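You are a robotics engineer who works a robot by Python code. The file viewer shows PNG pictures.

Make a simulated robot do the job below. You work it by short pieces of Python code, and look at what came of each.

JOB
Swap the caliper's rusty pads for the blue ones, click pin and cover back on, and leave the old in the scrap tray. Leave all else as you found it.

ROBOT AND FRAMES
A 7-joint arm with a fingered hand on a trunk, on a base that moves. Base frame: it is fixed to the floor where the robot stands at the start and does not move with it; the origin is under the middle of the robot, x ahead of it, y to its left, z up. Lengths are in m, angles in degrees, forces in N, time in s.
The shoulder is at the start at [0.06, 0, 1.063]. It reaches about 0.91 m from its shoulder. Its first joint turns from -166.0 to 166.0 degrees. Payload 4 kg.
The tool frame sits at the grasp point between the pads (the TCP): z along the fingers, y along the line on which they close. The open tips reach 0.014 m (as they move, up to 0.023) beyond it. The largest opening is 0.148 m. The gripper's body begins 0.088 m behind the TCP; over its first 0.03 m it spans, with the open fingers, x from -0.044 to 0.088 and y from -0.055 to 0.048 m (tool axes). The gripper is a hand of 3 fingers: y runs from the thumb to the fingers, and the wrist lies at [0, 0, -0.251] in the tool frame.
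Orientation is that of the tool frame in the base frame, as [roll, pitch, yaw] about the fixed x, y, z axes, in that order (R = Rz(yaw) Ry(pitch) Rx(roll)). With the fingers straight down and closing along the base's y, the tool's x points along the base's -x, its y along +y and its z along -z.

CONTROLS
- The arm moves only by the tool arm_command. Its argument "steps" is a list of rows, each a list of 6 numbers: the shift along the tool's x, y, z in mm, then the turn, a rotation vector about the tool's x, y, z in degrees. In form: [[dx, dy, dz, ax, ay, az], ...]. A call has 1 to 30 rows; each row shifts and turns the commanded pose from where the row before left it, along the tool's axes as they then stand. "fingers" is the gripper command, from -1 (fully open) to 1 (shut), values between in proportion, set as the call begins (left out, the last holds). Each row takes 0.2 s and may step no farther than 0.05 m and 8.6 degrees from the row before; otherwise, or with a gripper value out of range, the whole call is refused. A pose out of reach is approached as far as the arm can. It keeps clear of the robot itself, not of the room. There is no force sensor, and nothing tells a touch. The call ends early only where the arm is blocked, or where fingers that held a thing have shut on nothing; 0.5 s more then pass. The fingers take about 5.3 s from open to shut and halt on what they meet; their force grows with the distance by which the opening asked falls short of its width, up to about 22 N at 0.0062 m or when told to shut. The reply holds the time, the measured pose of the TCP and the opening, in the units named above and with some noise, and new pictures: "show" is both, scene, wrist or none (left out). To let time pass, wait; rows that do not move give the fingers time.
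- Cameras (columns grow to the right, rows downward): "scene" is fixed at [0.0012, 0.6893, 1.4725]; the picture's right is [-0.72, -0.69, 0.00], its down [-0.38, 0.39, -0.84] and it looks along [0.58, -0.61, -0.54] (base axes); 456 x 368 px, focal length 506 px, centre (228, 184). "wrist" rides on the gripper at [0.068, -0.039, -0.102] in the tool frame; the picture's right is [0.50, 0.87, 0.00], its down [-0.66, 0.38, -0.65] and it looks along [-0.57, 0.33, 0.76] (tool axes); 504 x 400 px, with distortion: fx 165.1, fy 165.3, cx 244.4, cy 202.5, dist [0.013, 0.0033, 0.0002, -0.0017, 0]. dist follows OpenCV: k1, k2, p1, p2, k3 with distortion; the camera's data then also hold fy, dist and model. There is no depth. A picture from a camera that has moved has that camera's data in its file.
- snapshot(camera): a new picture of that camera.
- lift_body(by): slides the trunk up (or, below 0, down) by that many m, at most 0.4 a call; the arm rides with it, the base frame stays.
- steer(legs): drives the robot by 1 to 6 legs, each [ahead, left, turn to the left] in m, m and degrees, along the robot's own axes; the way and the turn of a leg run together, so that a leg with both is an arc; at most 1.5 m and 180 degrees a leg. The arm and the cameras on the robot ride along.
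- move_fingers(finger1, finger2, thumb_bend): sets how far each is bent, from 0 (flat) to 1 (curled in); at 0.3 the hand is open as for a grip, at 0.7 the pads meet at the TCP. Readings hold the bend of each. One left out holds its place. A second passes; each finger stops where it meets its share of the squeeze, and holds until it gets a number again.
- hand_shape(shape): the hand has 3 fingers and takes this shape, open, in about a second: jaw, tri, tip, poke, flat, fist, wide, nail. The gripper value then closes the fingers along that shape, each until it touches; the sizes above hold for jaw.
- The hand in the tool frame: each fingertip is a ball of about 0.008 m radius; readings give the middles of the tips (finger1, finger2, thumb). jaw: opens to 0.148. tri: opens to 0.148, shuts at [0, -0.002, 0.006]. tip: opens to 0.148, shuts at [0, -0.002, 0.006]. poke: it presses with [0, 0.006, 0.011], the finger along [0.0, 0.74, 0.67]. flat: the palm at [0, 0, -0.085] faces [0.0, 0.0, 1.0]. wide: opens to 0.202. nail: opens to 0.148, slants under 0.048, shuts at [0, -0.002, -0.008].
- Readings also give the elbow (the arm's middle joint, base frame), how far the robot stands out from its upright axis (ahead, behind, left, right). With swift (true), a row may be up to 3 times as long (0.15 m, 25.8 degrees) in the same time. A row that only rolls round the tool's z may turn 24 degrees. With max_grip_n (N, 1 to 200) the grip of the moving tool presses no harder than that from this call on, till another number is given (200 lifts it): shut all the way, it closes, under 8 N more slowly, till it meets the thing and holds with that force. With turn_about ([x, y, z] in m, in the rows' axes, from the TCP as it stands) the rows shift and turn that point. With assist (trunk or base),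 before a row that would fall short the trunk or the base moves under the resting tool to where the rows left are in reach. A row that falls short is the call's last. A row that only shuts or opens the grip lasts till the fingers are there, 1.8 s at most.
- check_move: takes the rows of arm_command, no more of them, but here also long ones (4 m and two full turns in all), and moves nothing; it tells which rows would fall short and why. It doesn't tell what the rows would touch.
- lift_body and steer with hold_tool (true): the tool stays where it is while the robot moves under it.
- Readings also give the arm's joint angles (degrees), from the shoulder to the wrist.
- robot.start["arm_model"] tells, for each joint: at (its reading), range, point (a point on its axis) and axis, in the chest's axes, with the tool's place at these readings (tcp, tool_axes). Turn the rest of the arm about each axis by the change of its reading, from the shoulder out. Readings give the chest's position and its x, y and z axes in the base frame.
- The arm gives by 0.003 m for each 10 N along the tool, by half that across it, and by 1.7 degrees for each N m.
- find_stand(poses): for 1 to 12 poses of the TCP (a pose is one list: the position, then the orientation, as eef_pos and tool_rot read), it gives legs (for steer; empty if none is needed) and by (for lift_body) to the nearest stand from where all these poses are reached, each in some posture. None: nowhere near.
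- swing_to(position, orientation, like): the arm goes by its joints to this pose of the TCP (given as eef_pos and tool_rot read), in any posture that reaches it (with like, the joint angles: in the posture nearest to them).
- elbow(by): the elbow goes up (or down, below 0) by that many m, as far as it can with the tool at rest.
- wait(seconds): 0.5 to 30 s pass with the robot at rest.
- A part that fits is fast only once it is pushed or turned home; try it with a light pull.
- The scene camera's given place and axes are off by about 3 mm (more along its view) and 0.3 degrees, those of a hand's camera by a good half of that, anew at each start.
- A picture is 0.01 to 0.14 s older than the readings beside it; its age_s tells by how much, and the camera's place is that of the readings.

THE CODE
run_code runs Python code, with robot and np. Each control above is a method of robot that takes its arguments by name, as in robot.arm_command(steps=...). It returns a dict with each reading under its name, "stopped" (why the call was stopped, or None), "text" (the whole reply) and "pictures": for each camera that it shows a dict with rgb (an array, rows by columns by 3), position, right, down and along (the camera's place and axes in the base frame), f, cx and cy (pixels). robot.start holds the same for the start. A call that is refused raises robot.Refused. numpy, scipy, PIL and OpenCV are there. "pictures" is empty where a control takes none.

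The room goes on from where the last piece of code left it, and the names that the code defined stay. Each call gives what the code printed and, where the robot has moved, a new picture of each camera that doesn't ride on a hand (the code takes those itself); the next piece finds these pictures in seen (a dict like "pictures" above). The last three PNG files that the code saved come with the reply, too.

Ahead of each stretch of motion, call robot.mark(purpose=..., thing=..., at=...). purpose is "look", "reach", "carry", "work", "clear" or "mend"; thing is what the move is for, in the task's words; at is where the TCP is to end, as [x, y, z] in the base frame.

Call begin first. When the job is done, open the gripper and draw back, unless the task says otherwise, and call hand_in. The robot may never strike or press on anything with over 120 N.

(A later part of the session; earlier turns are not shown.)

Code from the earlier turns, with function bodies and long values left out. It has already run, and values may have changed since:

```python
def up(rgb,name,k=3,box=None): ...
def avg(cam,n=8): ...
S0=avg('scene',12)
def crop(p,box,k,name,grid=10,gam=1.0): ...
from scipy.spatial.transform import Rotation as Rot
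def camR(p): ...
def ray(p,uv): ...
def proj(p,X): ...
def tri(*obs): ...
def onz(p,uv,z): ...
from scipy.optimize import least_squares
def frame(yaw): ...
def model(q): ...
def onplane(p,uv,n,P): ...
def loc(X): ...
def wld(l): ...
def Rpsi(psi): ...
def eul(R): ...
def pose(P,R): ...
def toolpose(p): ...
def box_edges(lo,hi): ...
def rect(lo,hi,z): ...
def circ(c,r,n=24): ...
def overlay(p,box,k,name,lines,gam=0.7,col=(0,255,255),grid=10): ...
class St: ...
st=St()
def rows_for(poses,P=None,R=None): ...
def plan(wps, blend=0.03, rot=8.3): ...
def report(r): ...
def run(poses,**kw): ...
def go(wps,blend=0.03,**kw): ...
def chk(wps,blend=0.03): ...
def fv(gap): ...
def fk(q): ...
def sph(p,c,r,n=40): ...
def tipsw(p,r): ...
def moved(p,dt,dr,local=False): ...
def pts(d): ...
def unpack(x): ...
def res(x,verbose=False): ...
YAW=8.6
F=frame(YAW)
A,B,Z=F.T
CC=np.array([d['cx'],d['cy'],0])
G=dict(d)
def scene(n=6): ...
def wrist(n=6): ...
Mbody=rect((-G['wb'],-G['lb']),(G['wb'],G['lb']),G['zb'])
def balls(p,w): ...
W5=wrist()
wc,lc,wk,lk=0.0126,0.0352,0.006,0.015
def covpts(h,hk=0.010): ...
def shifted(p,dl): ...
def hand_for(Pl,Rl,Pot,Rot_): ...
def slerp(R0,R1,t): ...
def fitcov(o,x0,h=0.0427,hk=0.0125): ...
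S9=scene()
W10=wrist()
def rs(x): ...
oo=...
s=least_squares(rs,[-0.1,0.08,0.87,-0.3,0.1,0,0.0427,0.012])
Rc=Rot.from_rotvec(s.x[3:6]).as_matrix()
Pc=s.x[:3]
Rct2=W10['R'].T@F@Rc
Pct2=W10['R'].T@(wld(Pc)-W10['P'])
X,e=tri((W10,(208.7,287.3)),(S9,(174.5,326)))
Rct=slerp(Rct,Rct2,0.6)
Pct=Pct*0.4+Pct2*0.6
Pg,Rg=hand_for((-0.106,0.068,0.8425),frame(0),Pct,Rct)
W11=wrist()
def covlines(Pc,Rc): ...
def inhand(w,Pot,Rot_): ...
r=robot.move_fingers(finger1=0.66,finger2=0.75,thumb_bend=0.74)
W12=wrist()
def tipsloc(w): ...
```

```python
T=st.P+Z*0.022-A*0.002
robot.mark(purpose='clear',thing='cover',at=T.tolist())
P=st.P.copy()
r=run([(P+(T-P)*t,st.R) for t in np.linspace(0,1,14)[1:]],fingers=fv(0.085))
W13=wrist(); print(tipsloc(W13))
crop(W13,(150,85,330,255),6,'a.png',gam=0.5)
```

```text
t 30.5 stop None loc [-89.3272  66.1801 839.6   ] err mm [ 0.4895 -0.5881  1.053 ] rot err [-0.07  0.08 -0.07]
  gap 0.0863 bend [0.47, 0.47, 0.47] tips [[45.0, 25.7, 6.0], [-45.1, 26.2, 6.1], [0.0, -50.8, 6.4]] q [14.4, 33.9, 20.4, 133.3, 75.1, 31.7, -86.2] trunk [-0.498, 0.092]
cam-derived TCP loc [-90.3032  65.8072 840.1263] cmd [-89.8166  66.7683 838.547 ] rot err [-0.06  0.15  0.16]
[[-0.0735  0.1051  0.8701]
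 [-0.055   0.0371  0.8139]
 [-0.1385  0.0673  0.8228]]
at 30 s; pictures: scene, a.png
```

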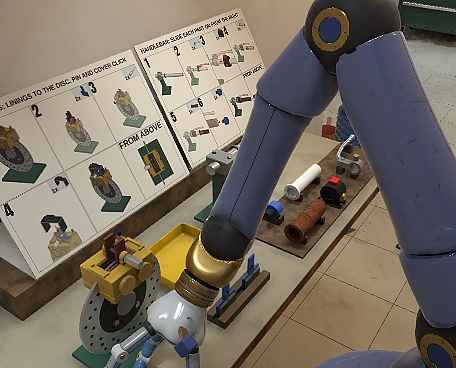

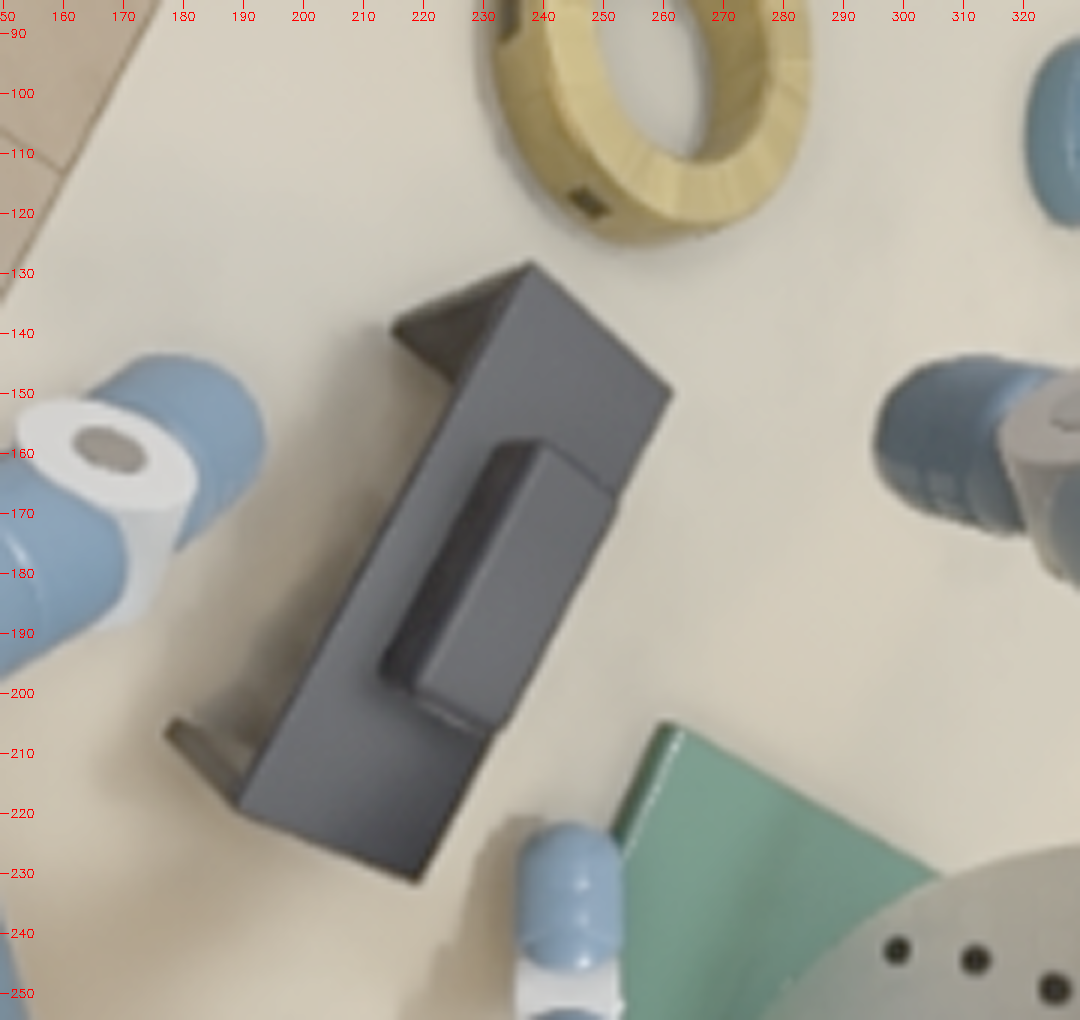

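```python
PcT,RcT=fitcov([(W13,dict(FL=(238,127.8),BL=(261.8,150),FR=(189,219.3),BR=(219.3,232),lFL=(214.8,138),lFR=(176.3,206.7),kFL=(240,157.7),kBL=(252.5,166.7),kBR=(232.7,206.7),kFR=(218.5,201)))],[-0.106,0.07,0.84,0,0,0],0.042,0.012)
R0=Rpsi(YAW)
T=wld((-0.043,0,1.035))
wp=[(st.P+Z*0.06,st.R,0.02),(wld((-0.125,0.06,0.95)),slerp(st.R,R0,0.5),0.03),(wld((-0.11,0.035,1.05)),R0,0.03),(T,R0,0.015)]
chk(wp)
robot.mark(purpose='reach',thing='pin',at=T.tolist())
ps=plan(wp)
r=run(ps[:3]); r=run(ps[3:],fingers=fv(0.04))
W14=wrist(); S14=scene(10)
overlay(W14,(205,115,325,235),9,'a.png',[wld(m) for m in Mbody],gam=0.6)
crop(S14,(75,215,165,300),12,'b.png',gam=0.6)
```

```text
[-106.8083   65.962   841.8501] [ 0.0857 -0.1903 -1.8266] [-0.6  0.2 -0.1 -0.1 -0.5  0.2  0.4  0.1 -0.1 -0.6  0.3  0.1  0.   0.1  0.5  1.2  0.3  0.4 -0.1 -1.7]
{'FL': [-118.0, 102.0, 842.0], 'BL': [-93.0, 101.0, 842.0], 'FR': [-121.0, 31.0, 842.0], 'BR': [-95.0, 30.0, 842.0], 'lFL': [-118.0, 102.0, 800.0], 'lBL': [-93.0, 101.0, 800.0], 'lFR': [-120.0, 31.0, 800.0], 'lBR': [-95.0, 30.0, 800.0]}
every row is in reach
fingertips at the last pose, as now bent (base frame): [[0.475, 0.433, 1.029], [0.489, 0.346, 1.029], [0.406, 0.379, 1.029]]
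t 31.4 stop None loc [-92.3233  66.431  885.9   ] err mm [-0.9411 -0.0361 -0.4234] rot err [-0.22 -0.15 -0.25]
  gap 0.0858 bend [0.47, 0.47, 0.47] tips [[45.0, 25.7, 6.0], [-44.5, 25.7, 5.8], [0.0, -50.8, 6.4]] q [12.9, 24.2, 19.3, 134.3, 68.2, 35.6, -74.0] trunk [-0.498, 0.092]
t 34.2 stop None loc [ -43.8878   -1.172  1036.8   ] err mm [-0.8878 -1.172   1.8   ] rot err [-0.1  0.1 -0. ]
  gap 0.0391 bend [0.59, 0.59, 0.6] tips [[23.5, 13.8, 5.6], [-24.2, 13.9, 5.9], [0.0, -26.8, 5.6]] q [-6.9, 12.3, 13.4, 101.9, -3.2, 66.2, 12.4] trunk [-0.498, 0.092]
cam-derived TCP loc [ -44.2633   -0.9945 1037.4157] cmd [ -43.    0. 1035.] rot err [-0.11  0.01 -0.  ]
at 34 s; pictures: scene, a.png, b.png
```

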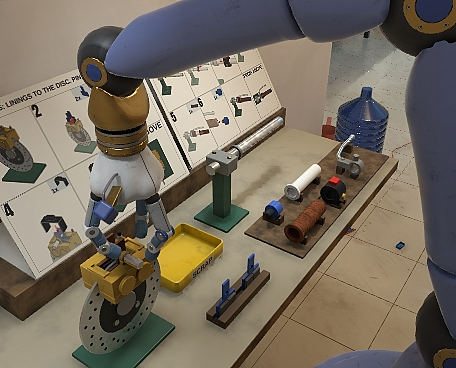

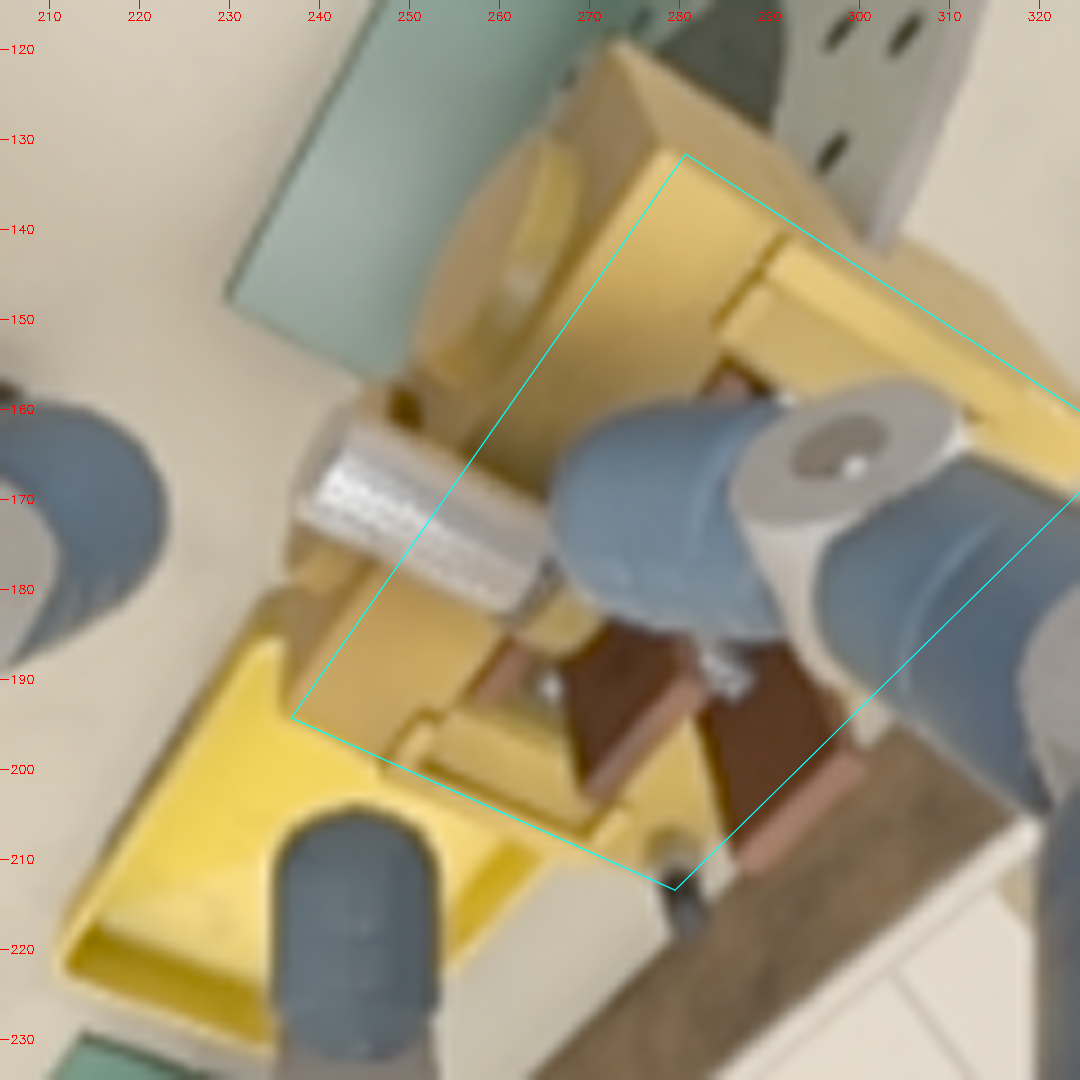

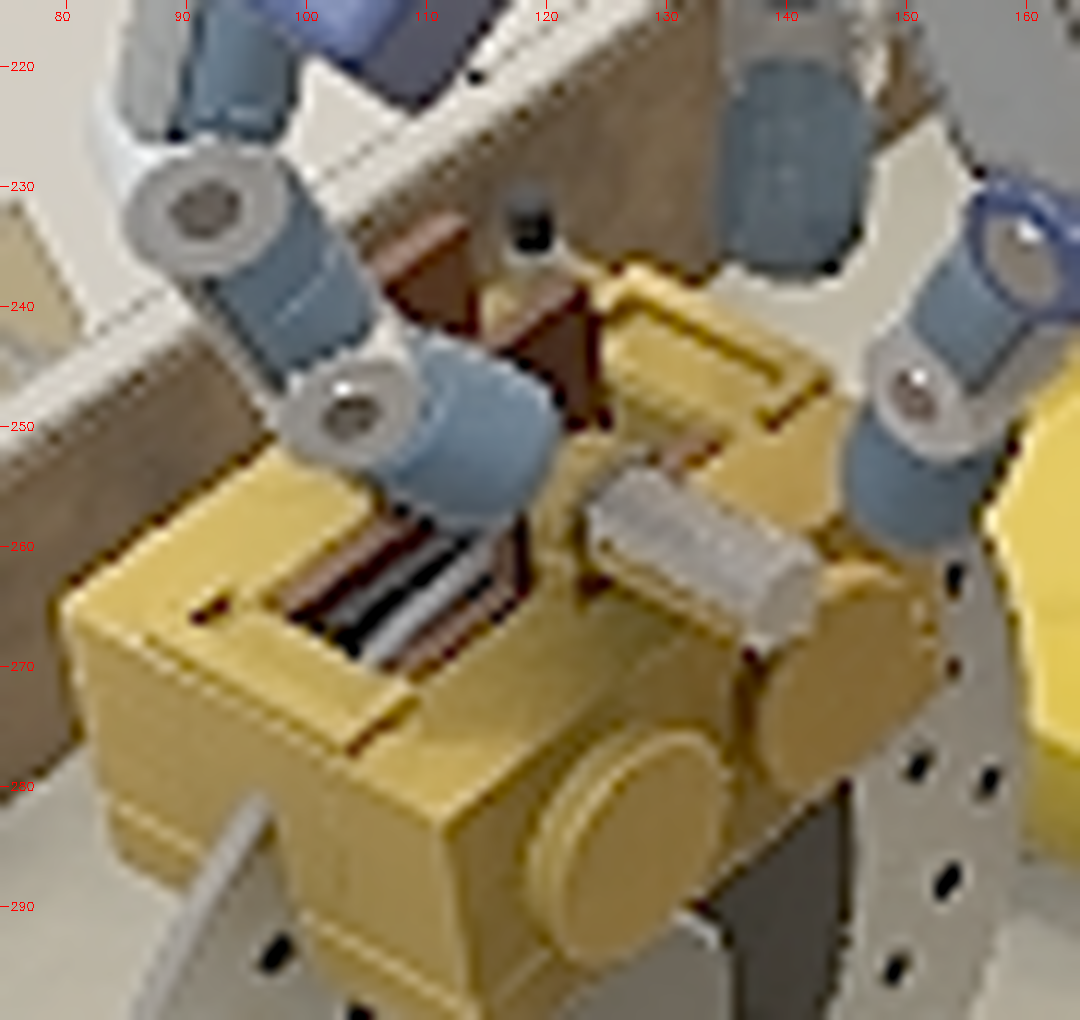

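```python
def fixcam(w,o,model,prior=0.001):
    def rs(x):
        c=shifted(w,x/1000)
        return np.concatenate([((proj(c,[wld(model[k]) for k in o])-np.array(list(o.values())))/0.35).ravel(),x/1000/prior])
    s=least_squares(rs,np.zeros(3)); c=shifted(w,s.x/1000); print('shift',s.x.round(2),'TCP',(loc(c['P'])*1000).round(1),'res',(s.fun[:-3]*0.35).round(1)); return c
MD=dict(bFL=(-G['wb'],G['lb'],G['zb']),bBL=(G['wb'],G['lb'],G['zb']),bFR=(-G['wb'],-G['lb'],G['zb']),gFR=(-.0379,-.069,.8059),gFL=(-.0379,.069,.8059),gBL=(.0592,.069,.8059))
W14c=fixcam(W14,dict(bFL=(278.6,131),bFR=(235.8,194),gFR=(229.7,148)),MD,0.0012)
for n,a,b in [('he',(241.7,164.5),(140,264.7)),('hs',(263.5,176.5),(126,257)),('ftFR',(269,202.5),(123.3,238.5)),('ftBR',(271.5,204),(121.5,237.3)),('btFR',(286.3,209.7),(113.5,233.3)),('btBR',(289,211.3),(111.7,232)),('nip',(281.3,216),(118.5,230.7)),('dFL',(273.3,118.7),(114.5,304)),('sock FR',(251.3,199.7),(139.7,246)),('sock BR',(270,208),(127.7,239))]:
    X,e=tri((W14c,a),(S14,b)); print(n,(loc(X)*1000).round(1),e)
for u in [(298,198),(301,199.5),(286.3,209.7),(289,211.3),(269,202.5),(271.5,204),(280.3,189.7),(283,191)]: print((loc(onz(W14c,u,1.0255))*1000).round(1))
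crop(W14,(230,150,310,225),14,'a.png',gam=0.7)
crop(W5,(175,125,245,180),15,'b.png',gam=0.9)
```

```text
shift [1.39 0.7  0.41] TCP [ -42.9   -0.3 1037.8] res [ 0.3  0.3 -0.3 -0.   0.1 -0.7]
he [-45.9  -0.6 997.7] [array([-0.5,  0.4]), array([-0.4,  0.2])]
hs [ -21.6    0.8 1000.9] [array([-0.1,  0.1]), array([-0.1,  0. ])]
ftFR [  -9.4  -10.1 1021.5] [array([ 0.3, -0.3]), array([ 0.2, -0.2])]
ftBR [  -7.5   -8.9 1023.7] [array([ 0.4, -0.3]), array([ 0.3, -0.2])]
btFR [  11.2  -10.3 1020.9] [array([-0.3,  0.1]), array([-0.2,  0.1])]
btBR [  13.1   -9.1 1023.2] [array([-0.3,  0.1]), array([-0.2,  0. ])]
nip [  24.4  -30.9 1006.1] [array([-0.3,  0.2]), array([-0.3,  0.1])]
dFL [-30.3  40.3 947.3] [array([-0.,  0.]), array([-0.,  0.])]
sock FR [-11.  -37.6 990. ] [array([ 0.3, -0.4]), array([ 0.3, -0.3])]
sock BR [ 19.1 -41.7 985.5] [array([-0.3,  0.2]), array([-0.2,  0.2])]
[   7.5    9.6 1025.5]
[  11.1    9.6 1025.5]
[   7.8   -7.  1025.5]
[  11.4   -7.4 1025.5]
[ -11.9   -7.9 1025.5]
[  -8.8   -8.2 1025.5]
[ -12.1    9.  1025.5]
[  -9.2    9.1 1025.5]
at 34 s; pictures: a.png, b.png
```

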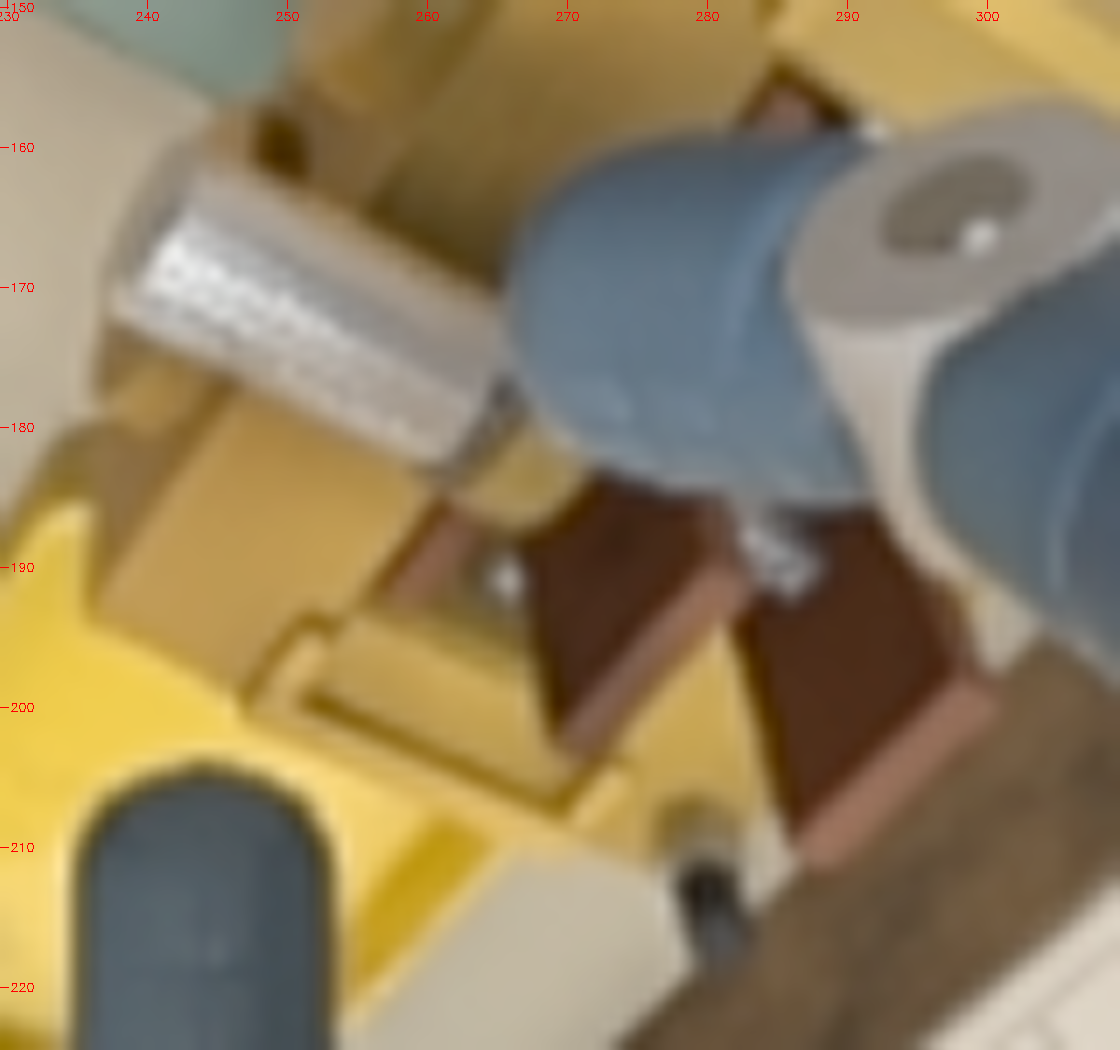

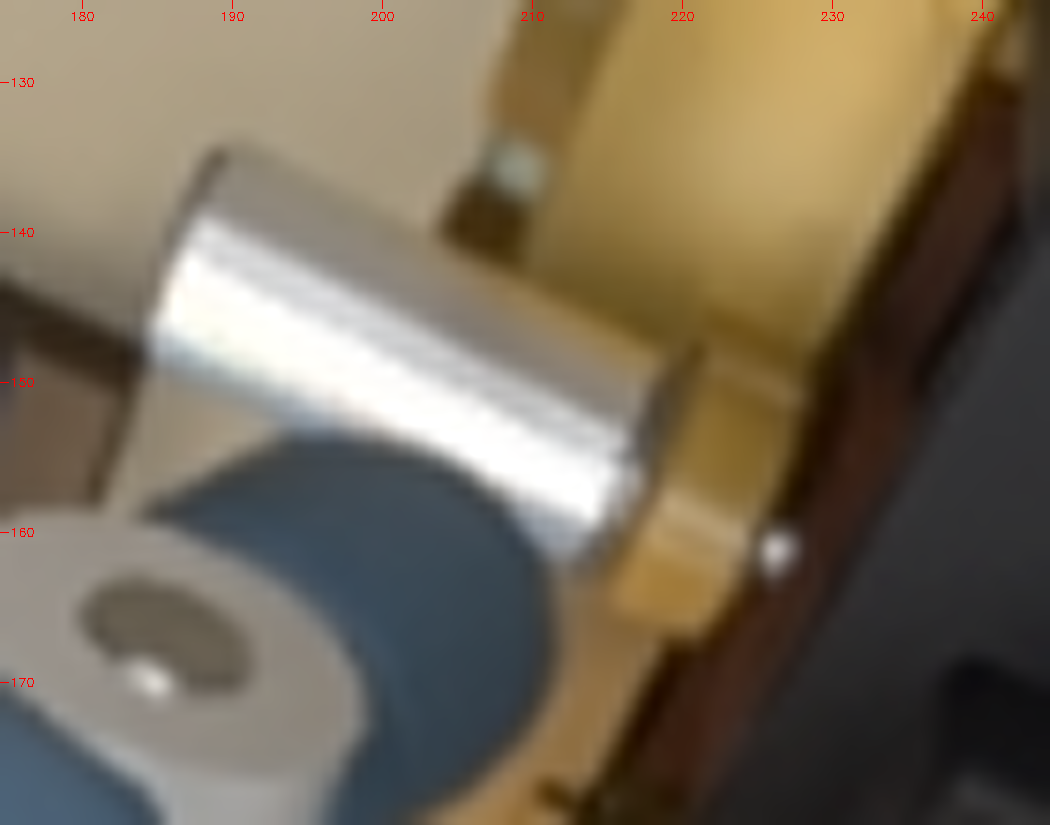

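```python
T=wld((-0.045,0,1.0055))
robot.mark(purpose='reach',thing='pin',at=T.tolist())
r=go([(T,R0,0.008)],fingers=fv(0.03))
W15=wrist(); S15=scene(8)
def pinlines(a_end,zp=0.9994): return circ((a_end,0,zp),0.006)+circ((a_end+0.026,0,zp),0.006)
overlay(W15,(205,115,325,235),9,'a.png',[wld(m) for m in Mbody+pinlines(-0.0472)]+balls(W15,W15),gam=0.7)
overlay(S15,(85,215,175,300),12,'b.png',balls(S15,W15),gam=0.6)
```

```text
t 35.6 stop None loc [ -46.6953   -0.3428 1005.6   ] err mm [-1.6953 -0.3428  0.1   ] rot err [-0.1  0.   0. ]
  gap 0.0289 bend [0.62, 0.62, 0.62] tips [[18.8, 10.5, 6.2], [-20.3, 10.7, 6.5], [-0.3, -23.1, 5.7]] q [-7.1, 13.6, 13.2, 106.0, -3.7, 60.7, 12.9] trunk [-0.498, 0.092]
cam-derived TCP loc [ -47.0724   -0.6546 1005.5527] cmd [ -45.    -0.  1005.5] rot err [-0.15  0.04  0.  ]
at 36 s; pictures: scene, a.png, b.png
```

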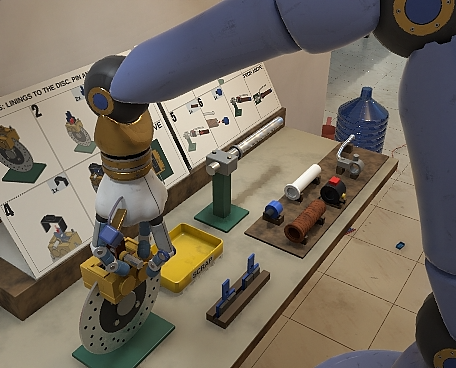

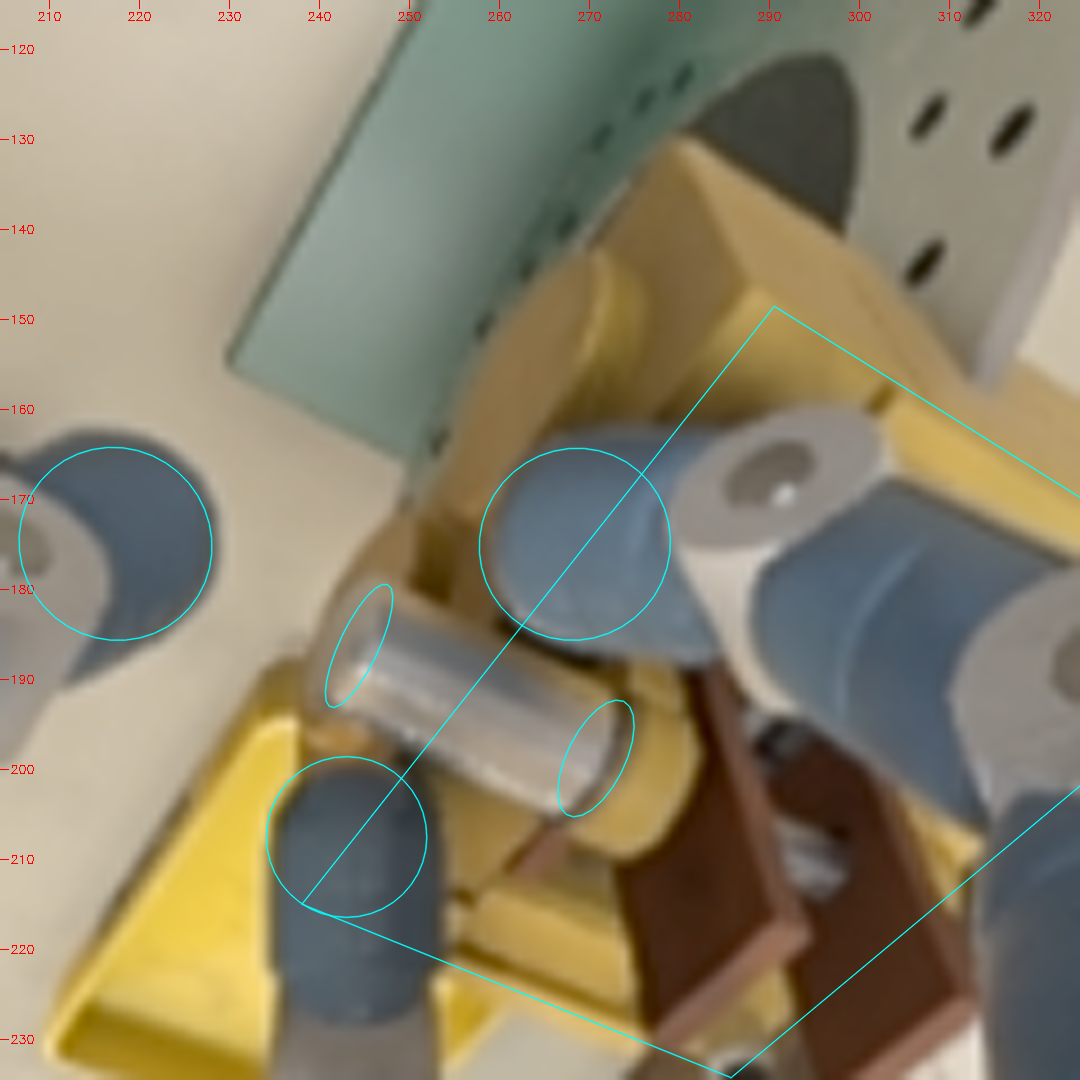

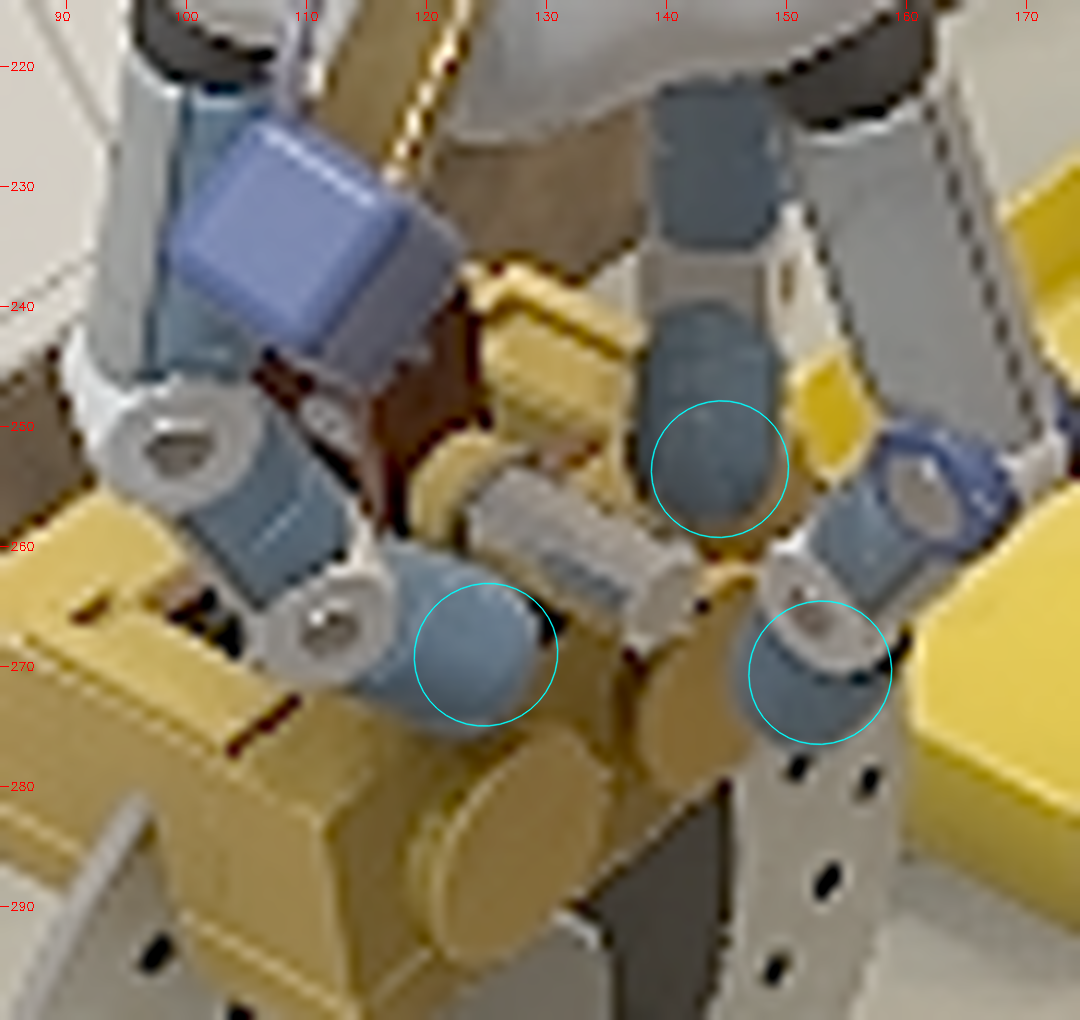

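```python
robot.mark(purpose='reach',thing='pin',at=st.P.tolist())
r=robot.move_fingers(finger1=0.68,finger2=0.68); st.last=r; report(r)
W16=wrist(); S16=scene(8)
overlay(W16,(205,135,325,245),9,'a.png',[wld(m) for m in Mbody+pinlines(-0.0472)],gam=0.7)
overlay(S16,(85,215,175,300),12,'b.png',[],gam=0.6)
```

```text
t 36.9 stop None loc [ -45.4698   -0.9327 1005.4   ] err mm [-0.4698 -0.9327 -0.1   ] rot err [-0.1  0.   0. ]
  gap 0.0156 bend [0.67, 0.67, 0.62] tips [[12.2, 5.0, 5.7], [-11.9, 6.0, 6.9], [-0.3, -23.1, 5.7]] q [-7.1, 13.7, 13.3, 105.9, -3.7, 60.7, 12.9] trunk [-0.498, 0.092]
cam-derived TCP loc [ -45.4055   -1.5055 1005.3997] cmd [ -45.    -0.  1005.5] rot err [-0.   -0.14 -0.  ]
at 37 s; pictures: scene, a.png, b.png
```

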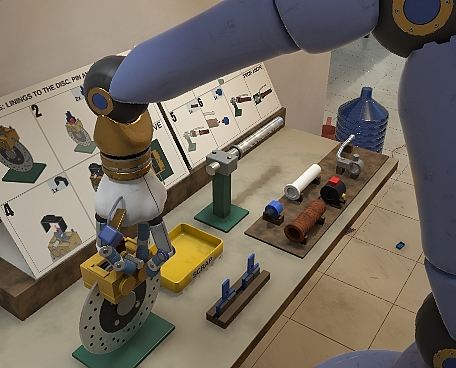

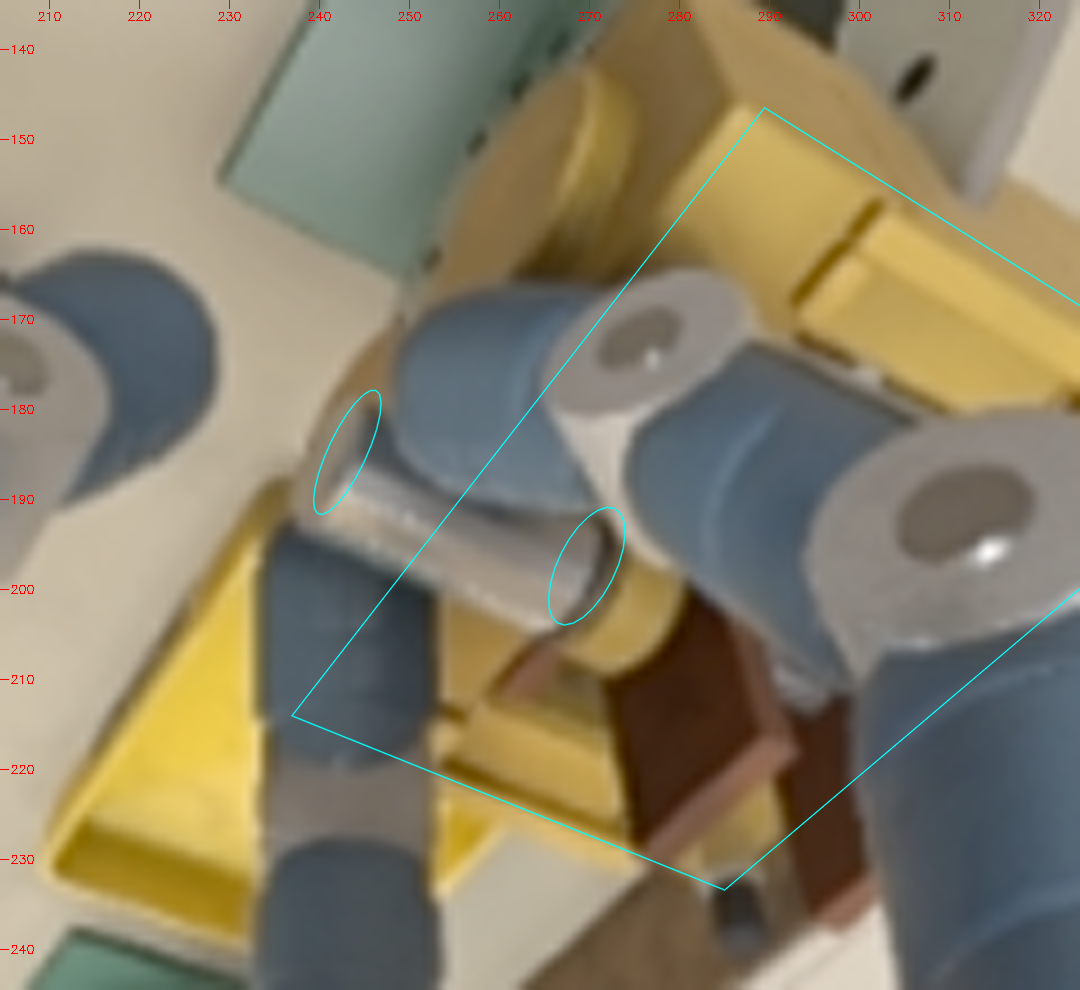

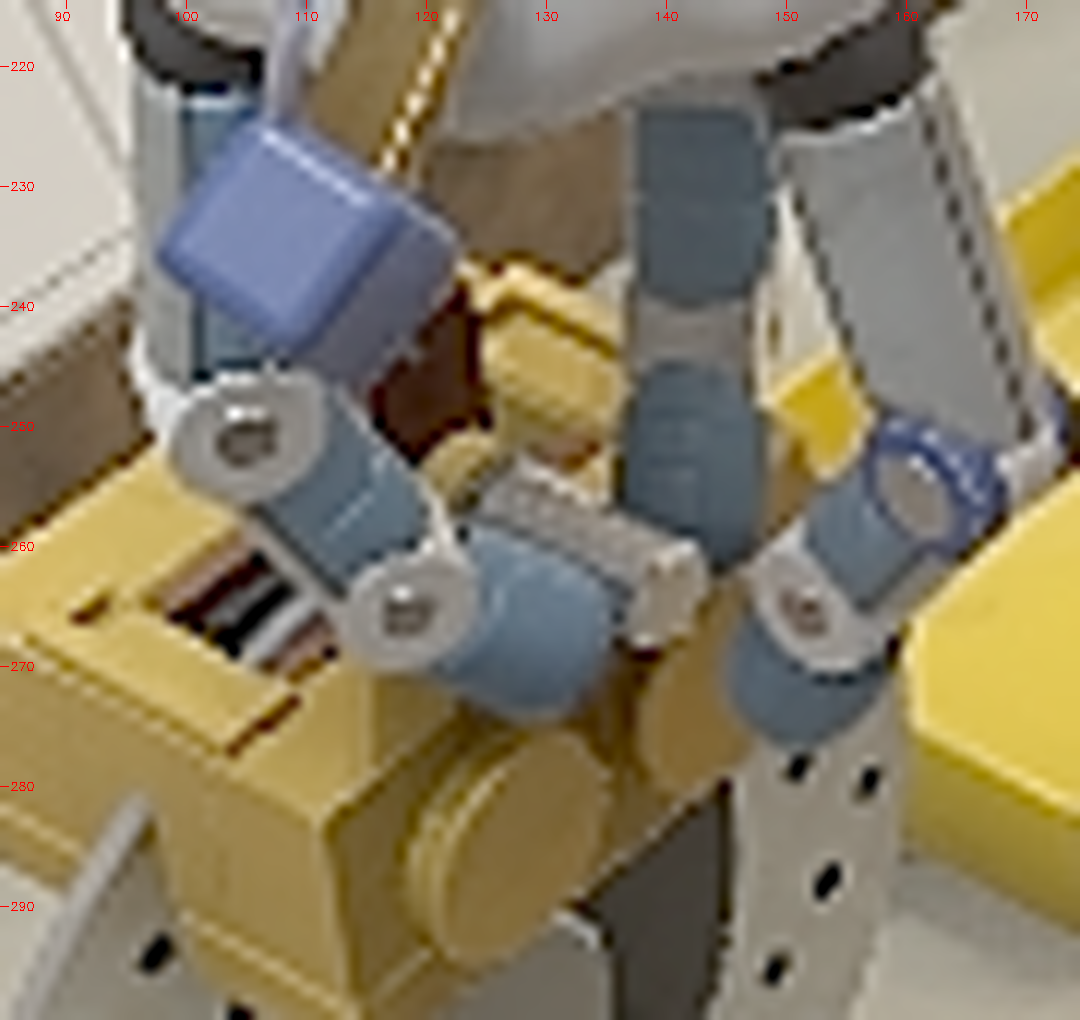

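```python
PinP0=st.P.copy()
T=st.P-A*0.022
robot.mark(purpose='work',thing='pin',at=T.tolist())
r=go([(T,R0,0.003)])
W17=wrist(); S17=scene(8)
overlay(W17,(215,150,335,260),9,'a.png',[wld(m) for m in Mbody],gam=0.7)
overlay(S17,(90,215,185,305),12,'b.png',[],gam=0.6)
```

```text
t 39.0 stop None loc [ -63.9138   -1.1774 1004.5   ] err mm [ 3.0862 -1.1774 -1.    ] rot err [-0.1 -0.3 -0.1]
  gap 0.0189 bend [0.66, 0.66, 0.62] tips [[12.1, 9.0, 6.4], [-11.2, 8.8, 7.0], [-0.3, -23.1, 5.7]] q [-7.0, 10.5, 13.4, 109.9, -3.0, 59.5, 12.8] trunk [-0.498, 0.092]
cam-derived TCP loc [ -64.3232   -1.431  1005.4732] cmd [ -67.    -0.  1005.5] rot err [ 0.01 -0.28 -0.14]
at 39 s; pictures: scene, a.png, b.png
```

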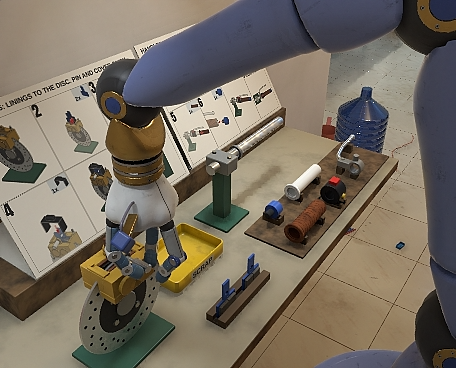

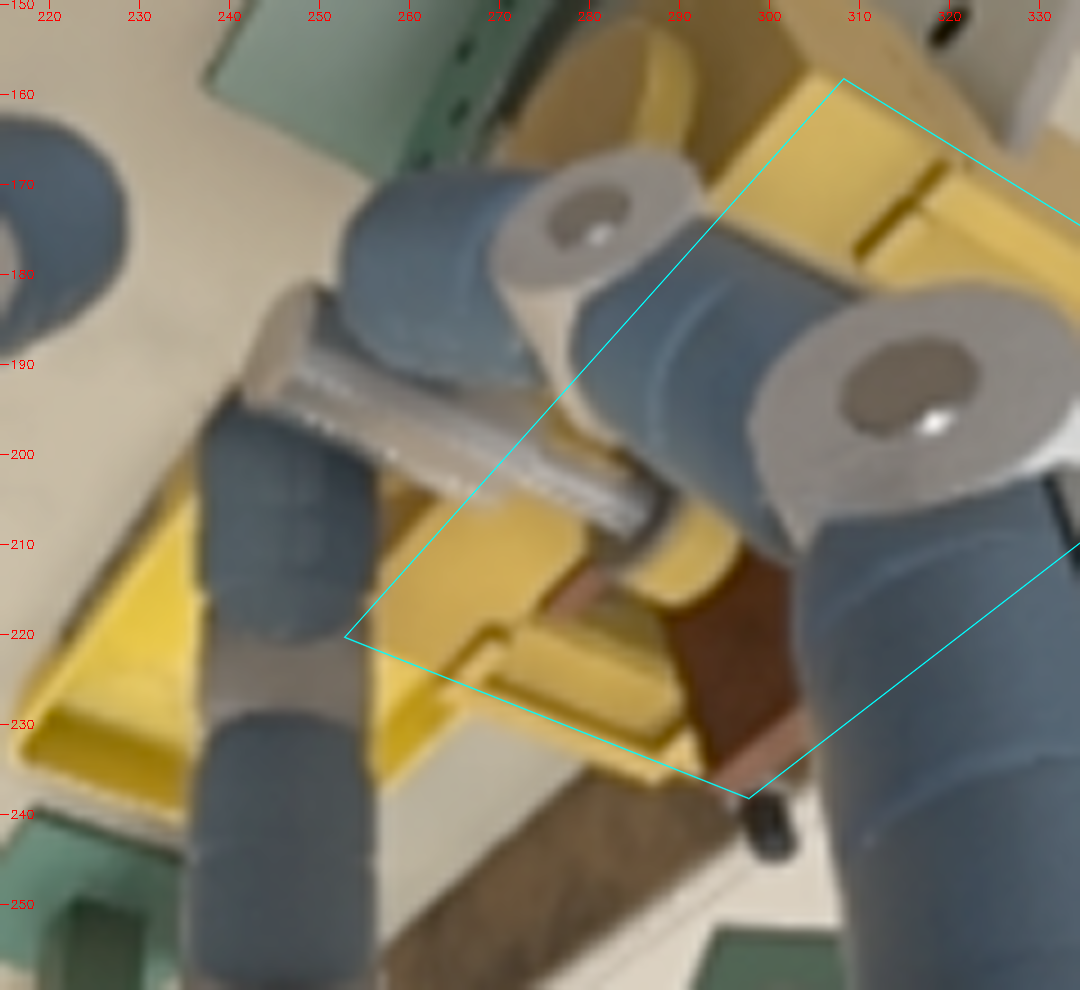

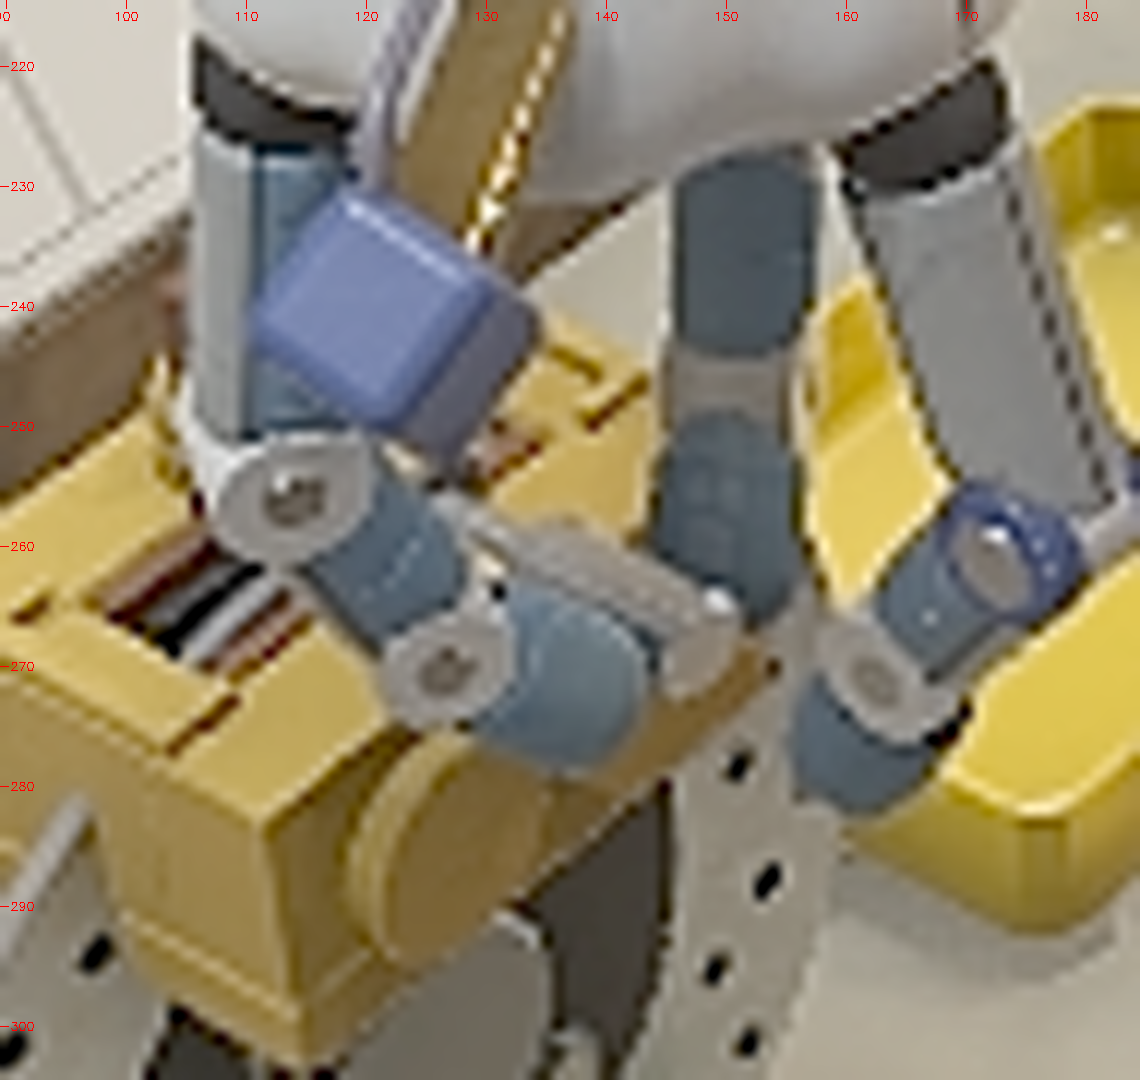

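```python
robot.mark(purpose='look',thing='pin',at=st.P.tolist())
r=robot.move_fingers(finger1=0.56,finger2=0.635); st.last=r; report(r)
W18=wrist(10); S18=scene(8)
overlay(W18,(235,150,335,250),11,'a.png',[wld(m) for m in Mbody],gam=0.7)
overlay(S18,(90,215,185,305),12,'b.png',[],gam=0.6)
crop(S0,(115,58,145,88),25,'c.png')
```

```text
t 40.0 stop None loc [ -67.4583   -0.5402 1005.7   ] err mm [-0.4583 -0.5402  0.2   ] rot err [-0.1 -0.1  0. ]
  gap 0.0336 bend [0.57, 0.63, 0.62] tips [[27.5, 17.8, 6.0], [-18.9, 11.4, 6.8], [-0.3, -23.1, 5.7]] q [-7.0, 10.4, 13.5, 110.1, -2.9, 59.7, 12.8] trunk [-0.498, 0.092]
cam-derived TCP loc [ -68.7247   -1.2524 1005.4926] cmd [ -67.    -0.  1005.5] rot err [-0.01  0.04 -0.08]
at 40 s; pictures: scene, a.png, b.png, c.png
```

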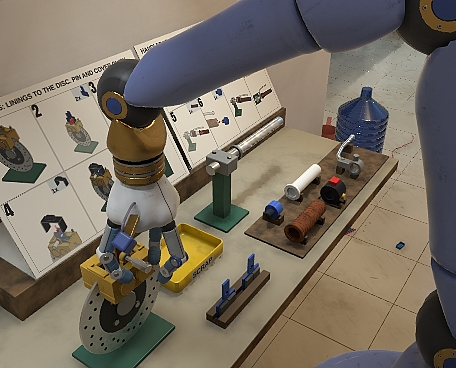

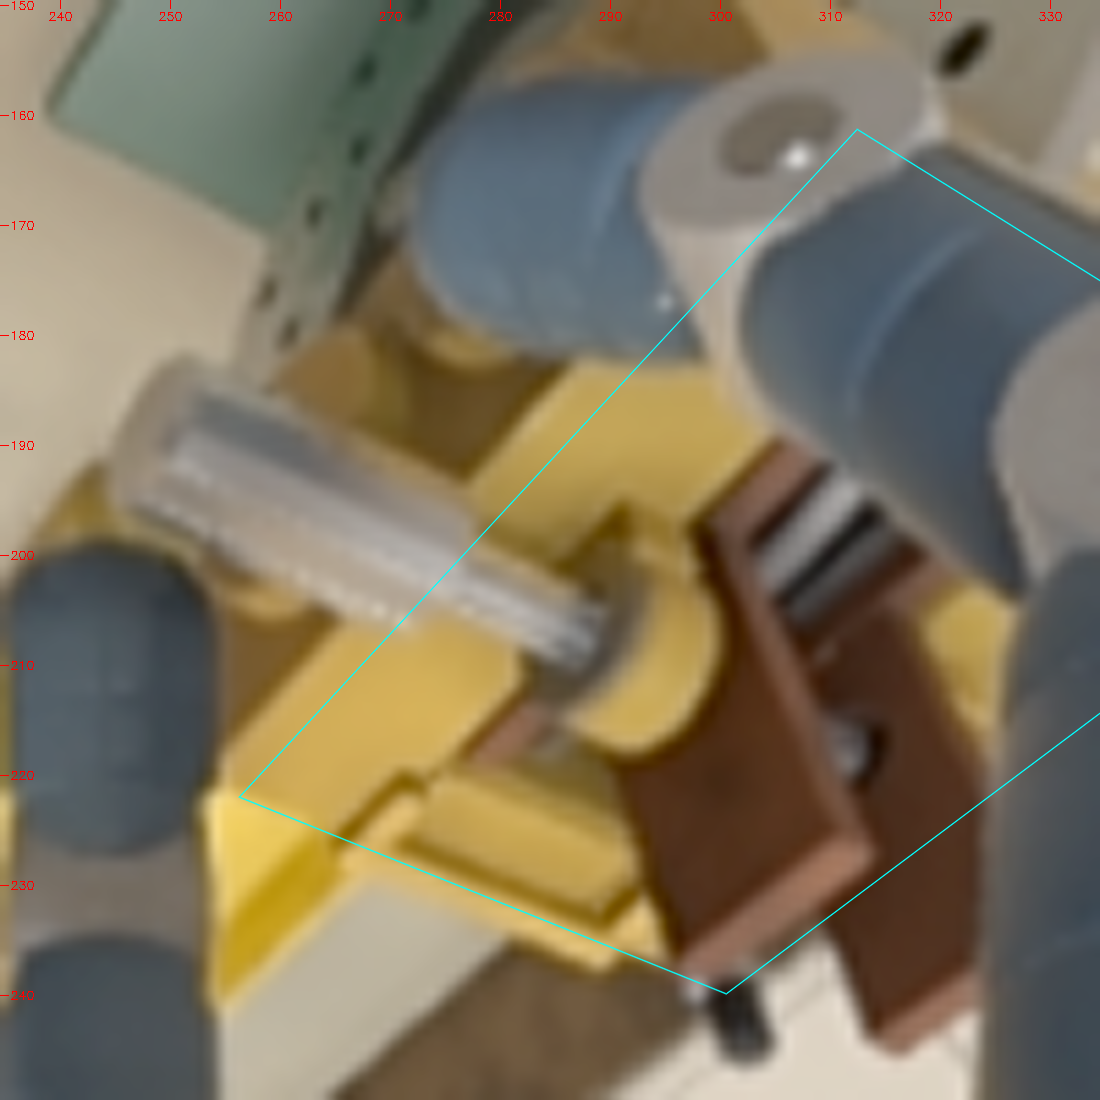

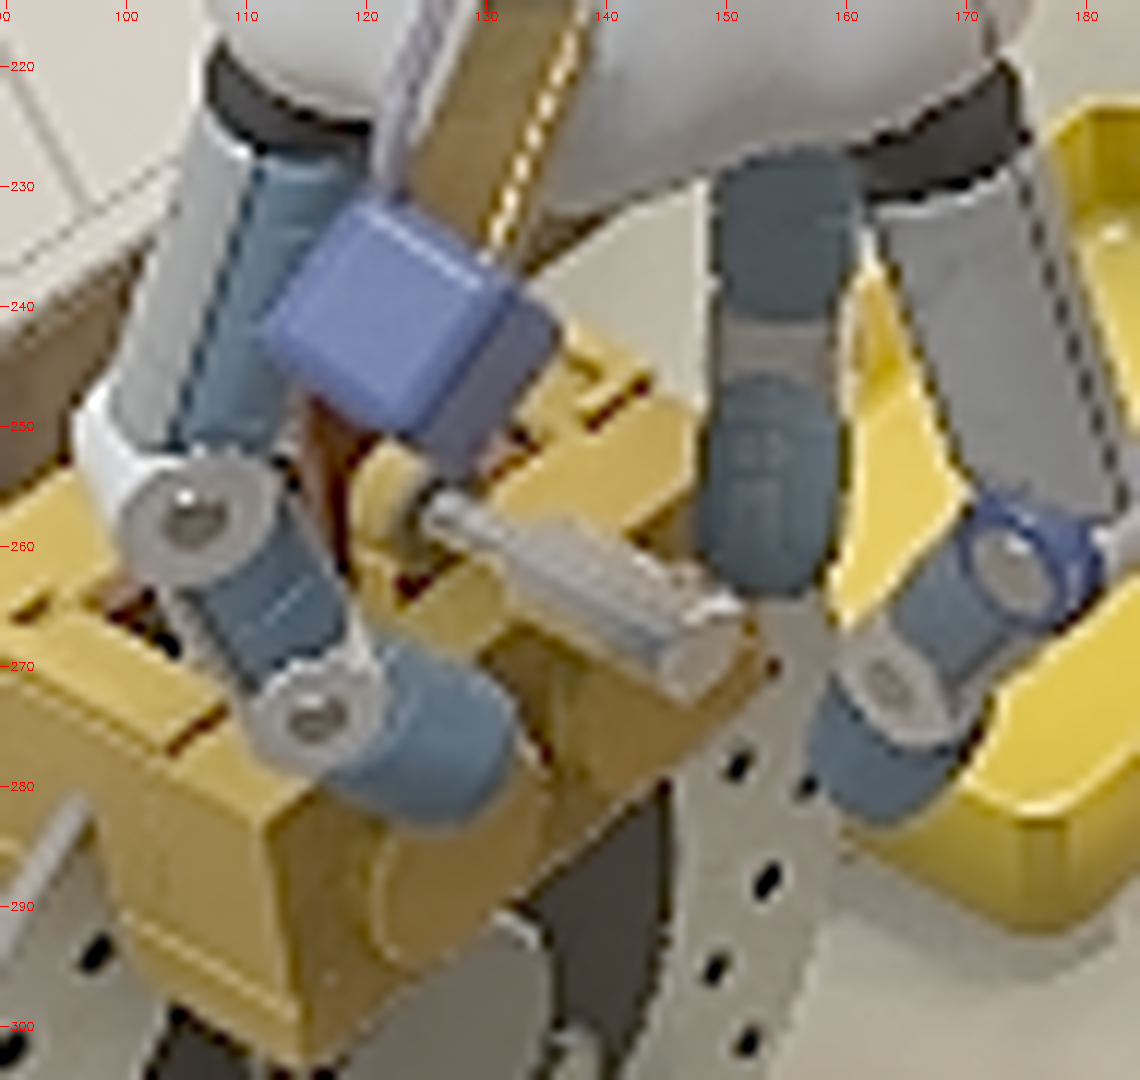

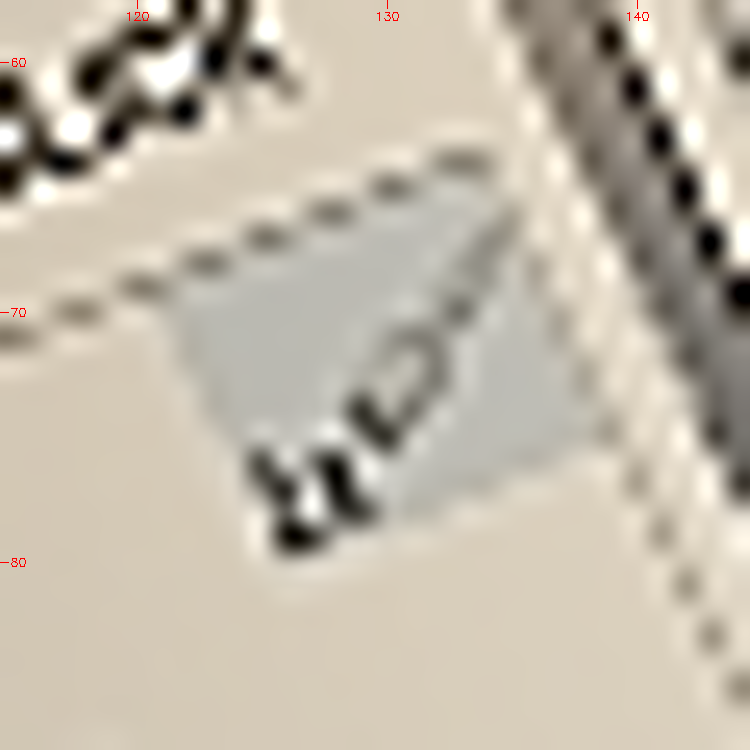

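```python
MD['dFL']=(-.0311,.0405,.9473)
W18c=fixcam(W18,dict(bFR=(253.7,221),gFR=(239,160.3)),MD,0.0012)
def cyl(p,P0,P1,r):
    # silhouette lines and end circles (world points)
    ax=(P1-P0)/np.linalg.norm(P1-P0); v=p['position']-P0; v=v-ax*(v@ax); L=np.linalg.norm(v); v/=L; n=np.cross(ax,v)
    out=[]
    for s in (1,-1):
        o=v*r*r/L+s*n*r*np.sqrt(1-r*r/L/L); out.append(np.array([P0+o,P1+o]))
    t=np.linspace(0,2*np.pi,33)[:,None]
    for P in (P0,P1): out.append(P+r*(v*np.cos(t)+n*np.sin(t)))
    return out
def pinmodel(p,E,Q,L=0.068):
    E=wld(E);Q=wld(Q); ax=(Q-E)/np.linalg.norm(Q-E)
    return cyl(p,E,E+ax*0.026,0.006)+cyl(p,E+ax*0.026,E+ax*L,0.0025)
print('head end scene',loc(onplane(S18,(147.7,269.7),B,CC)),'wrist',loc(onplane(W18c,(248.7,188.8),B,CC)),'tri',loc(tri((S18,(147.7,269.7)),(W18c,(248.7,188.8)))[0]))
for n,u in [('tip',(313.3,218.3)),('hole',(311.8,218)),('ear hole',(287.5,207.5))]: print(n,loc(onplane(W18c,u,B,CC)))
ear=circ((-0.0205,0,0.9994),0.008)+circ((-0.0143,0,0.9994),0.008)
overlay(W18c,(235,170,325,240),13,'a.png',pinmodel(W18c,(-0.0615,0,0.9994),(-0.02,0,0.9994))+[wld(m) for m in ear+circ((0.008,0,0.9994),0.0035)],gam=0.7)
crop(W18c,(275,195,325,235),22,'b.png',gam=0.6,grid=5)
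```

```text
shift [2.17 1.42 1.12] TCP [ -66.6    0.2 1006.6] res [ 0.1  0.3  0.3 -0.4]
head end scene [-0.0614 -0.      0.9975] wrist [-0.062  -0.      0.9998] tri [-0.0608 -0.0012  0.9968]
tip [ 0.0112 -0.      0.9981]
hole [0.0089 0.     0.9988]
ear hole [-0.0215 -0.      1.0003]
at 40 s; pictures: a.png, b.png
```

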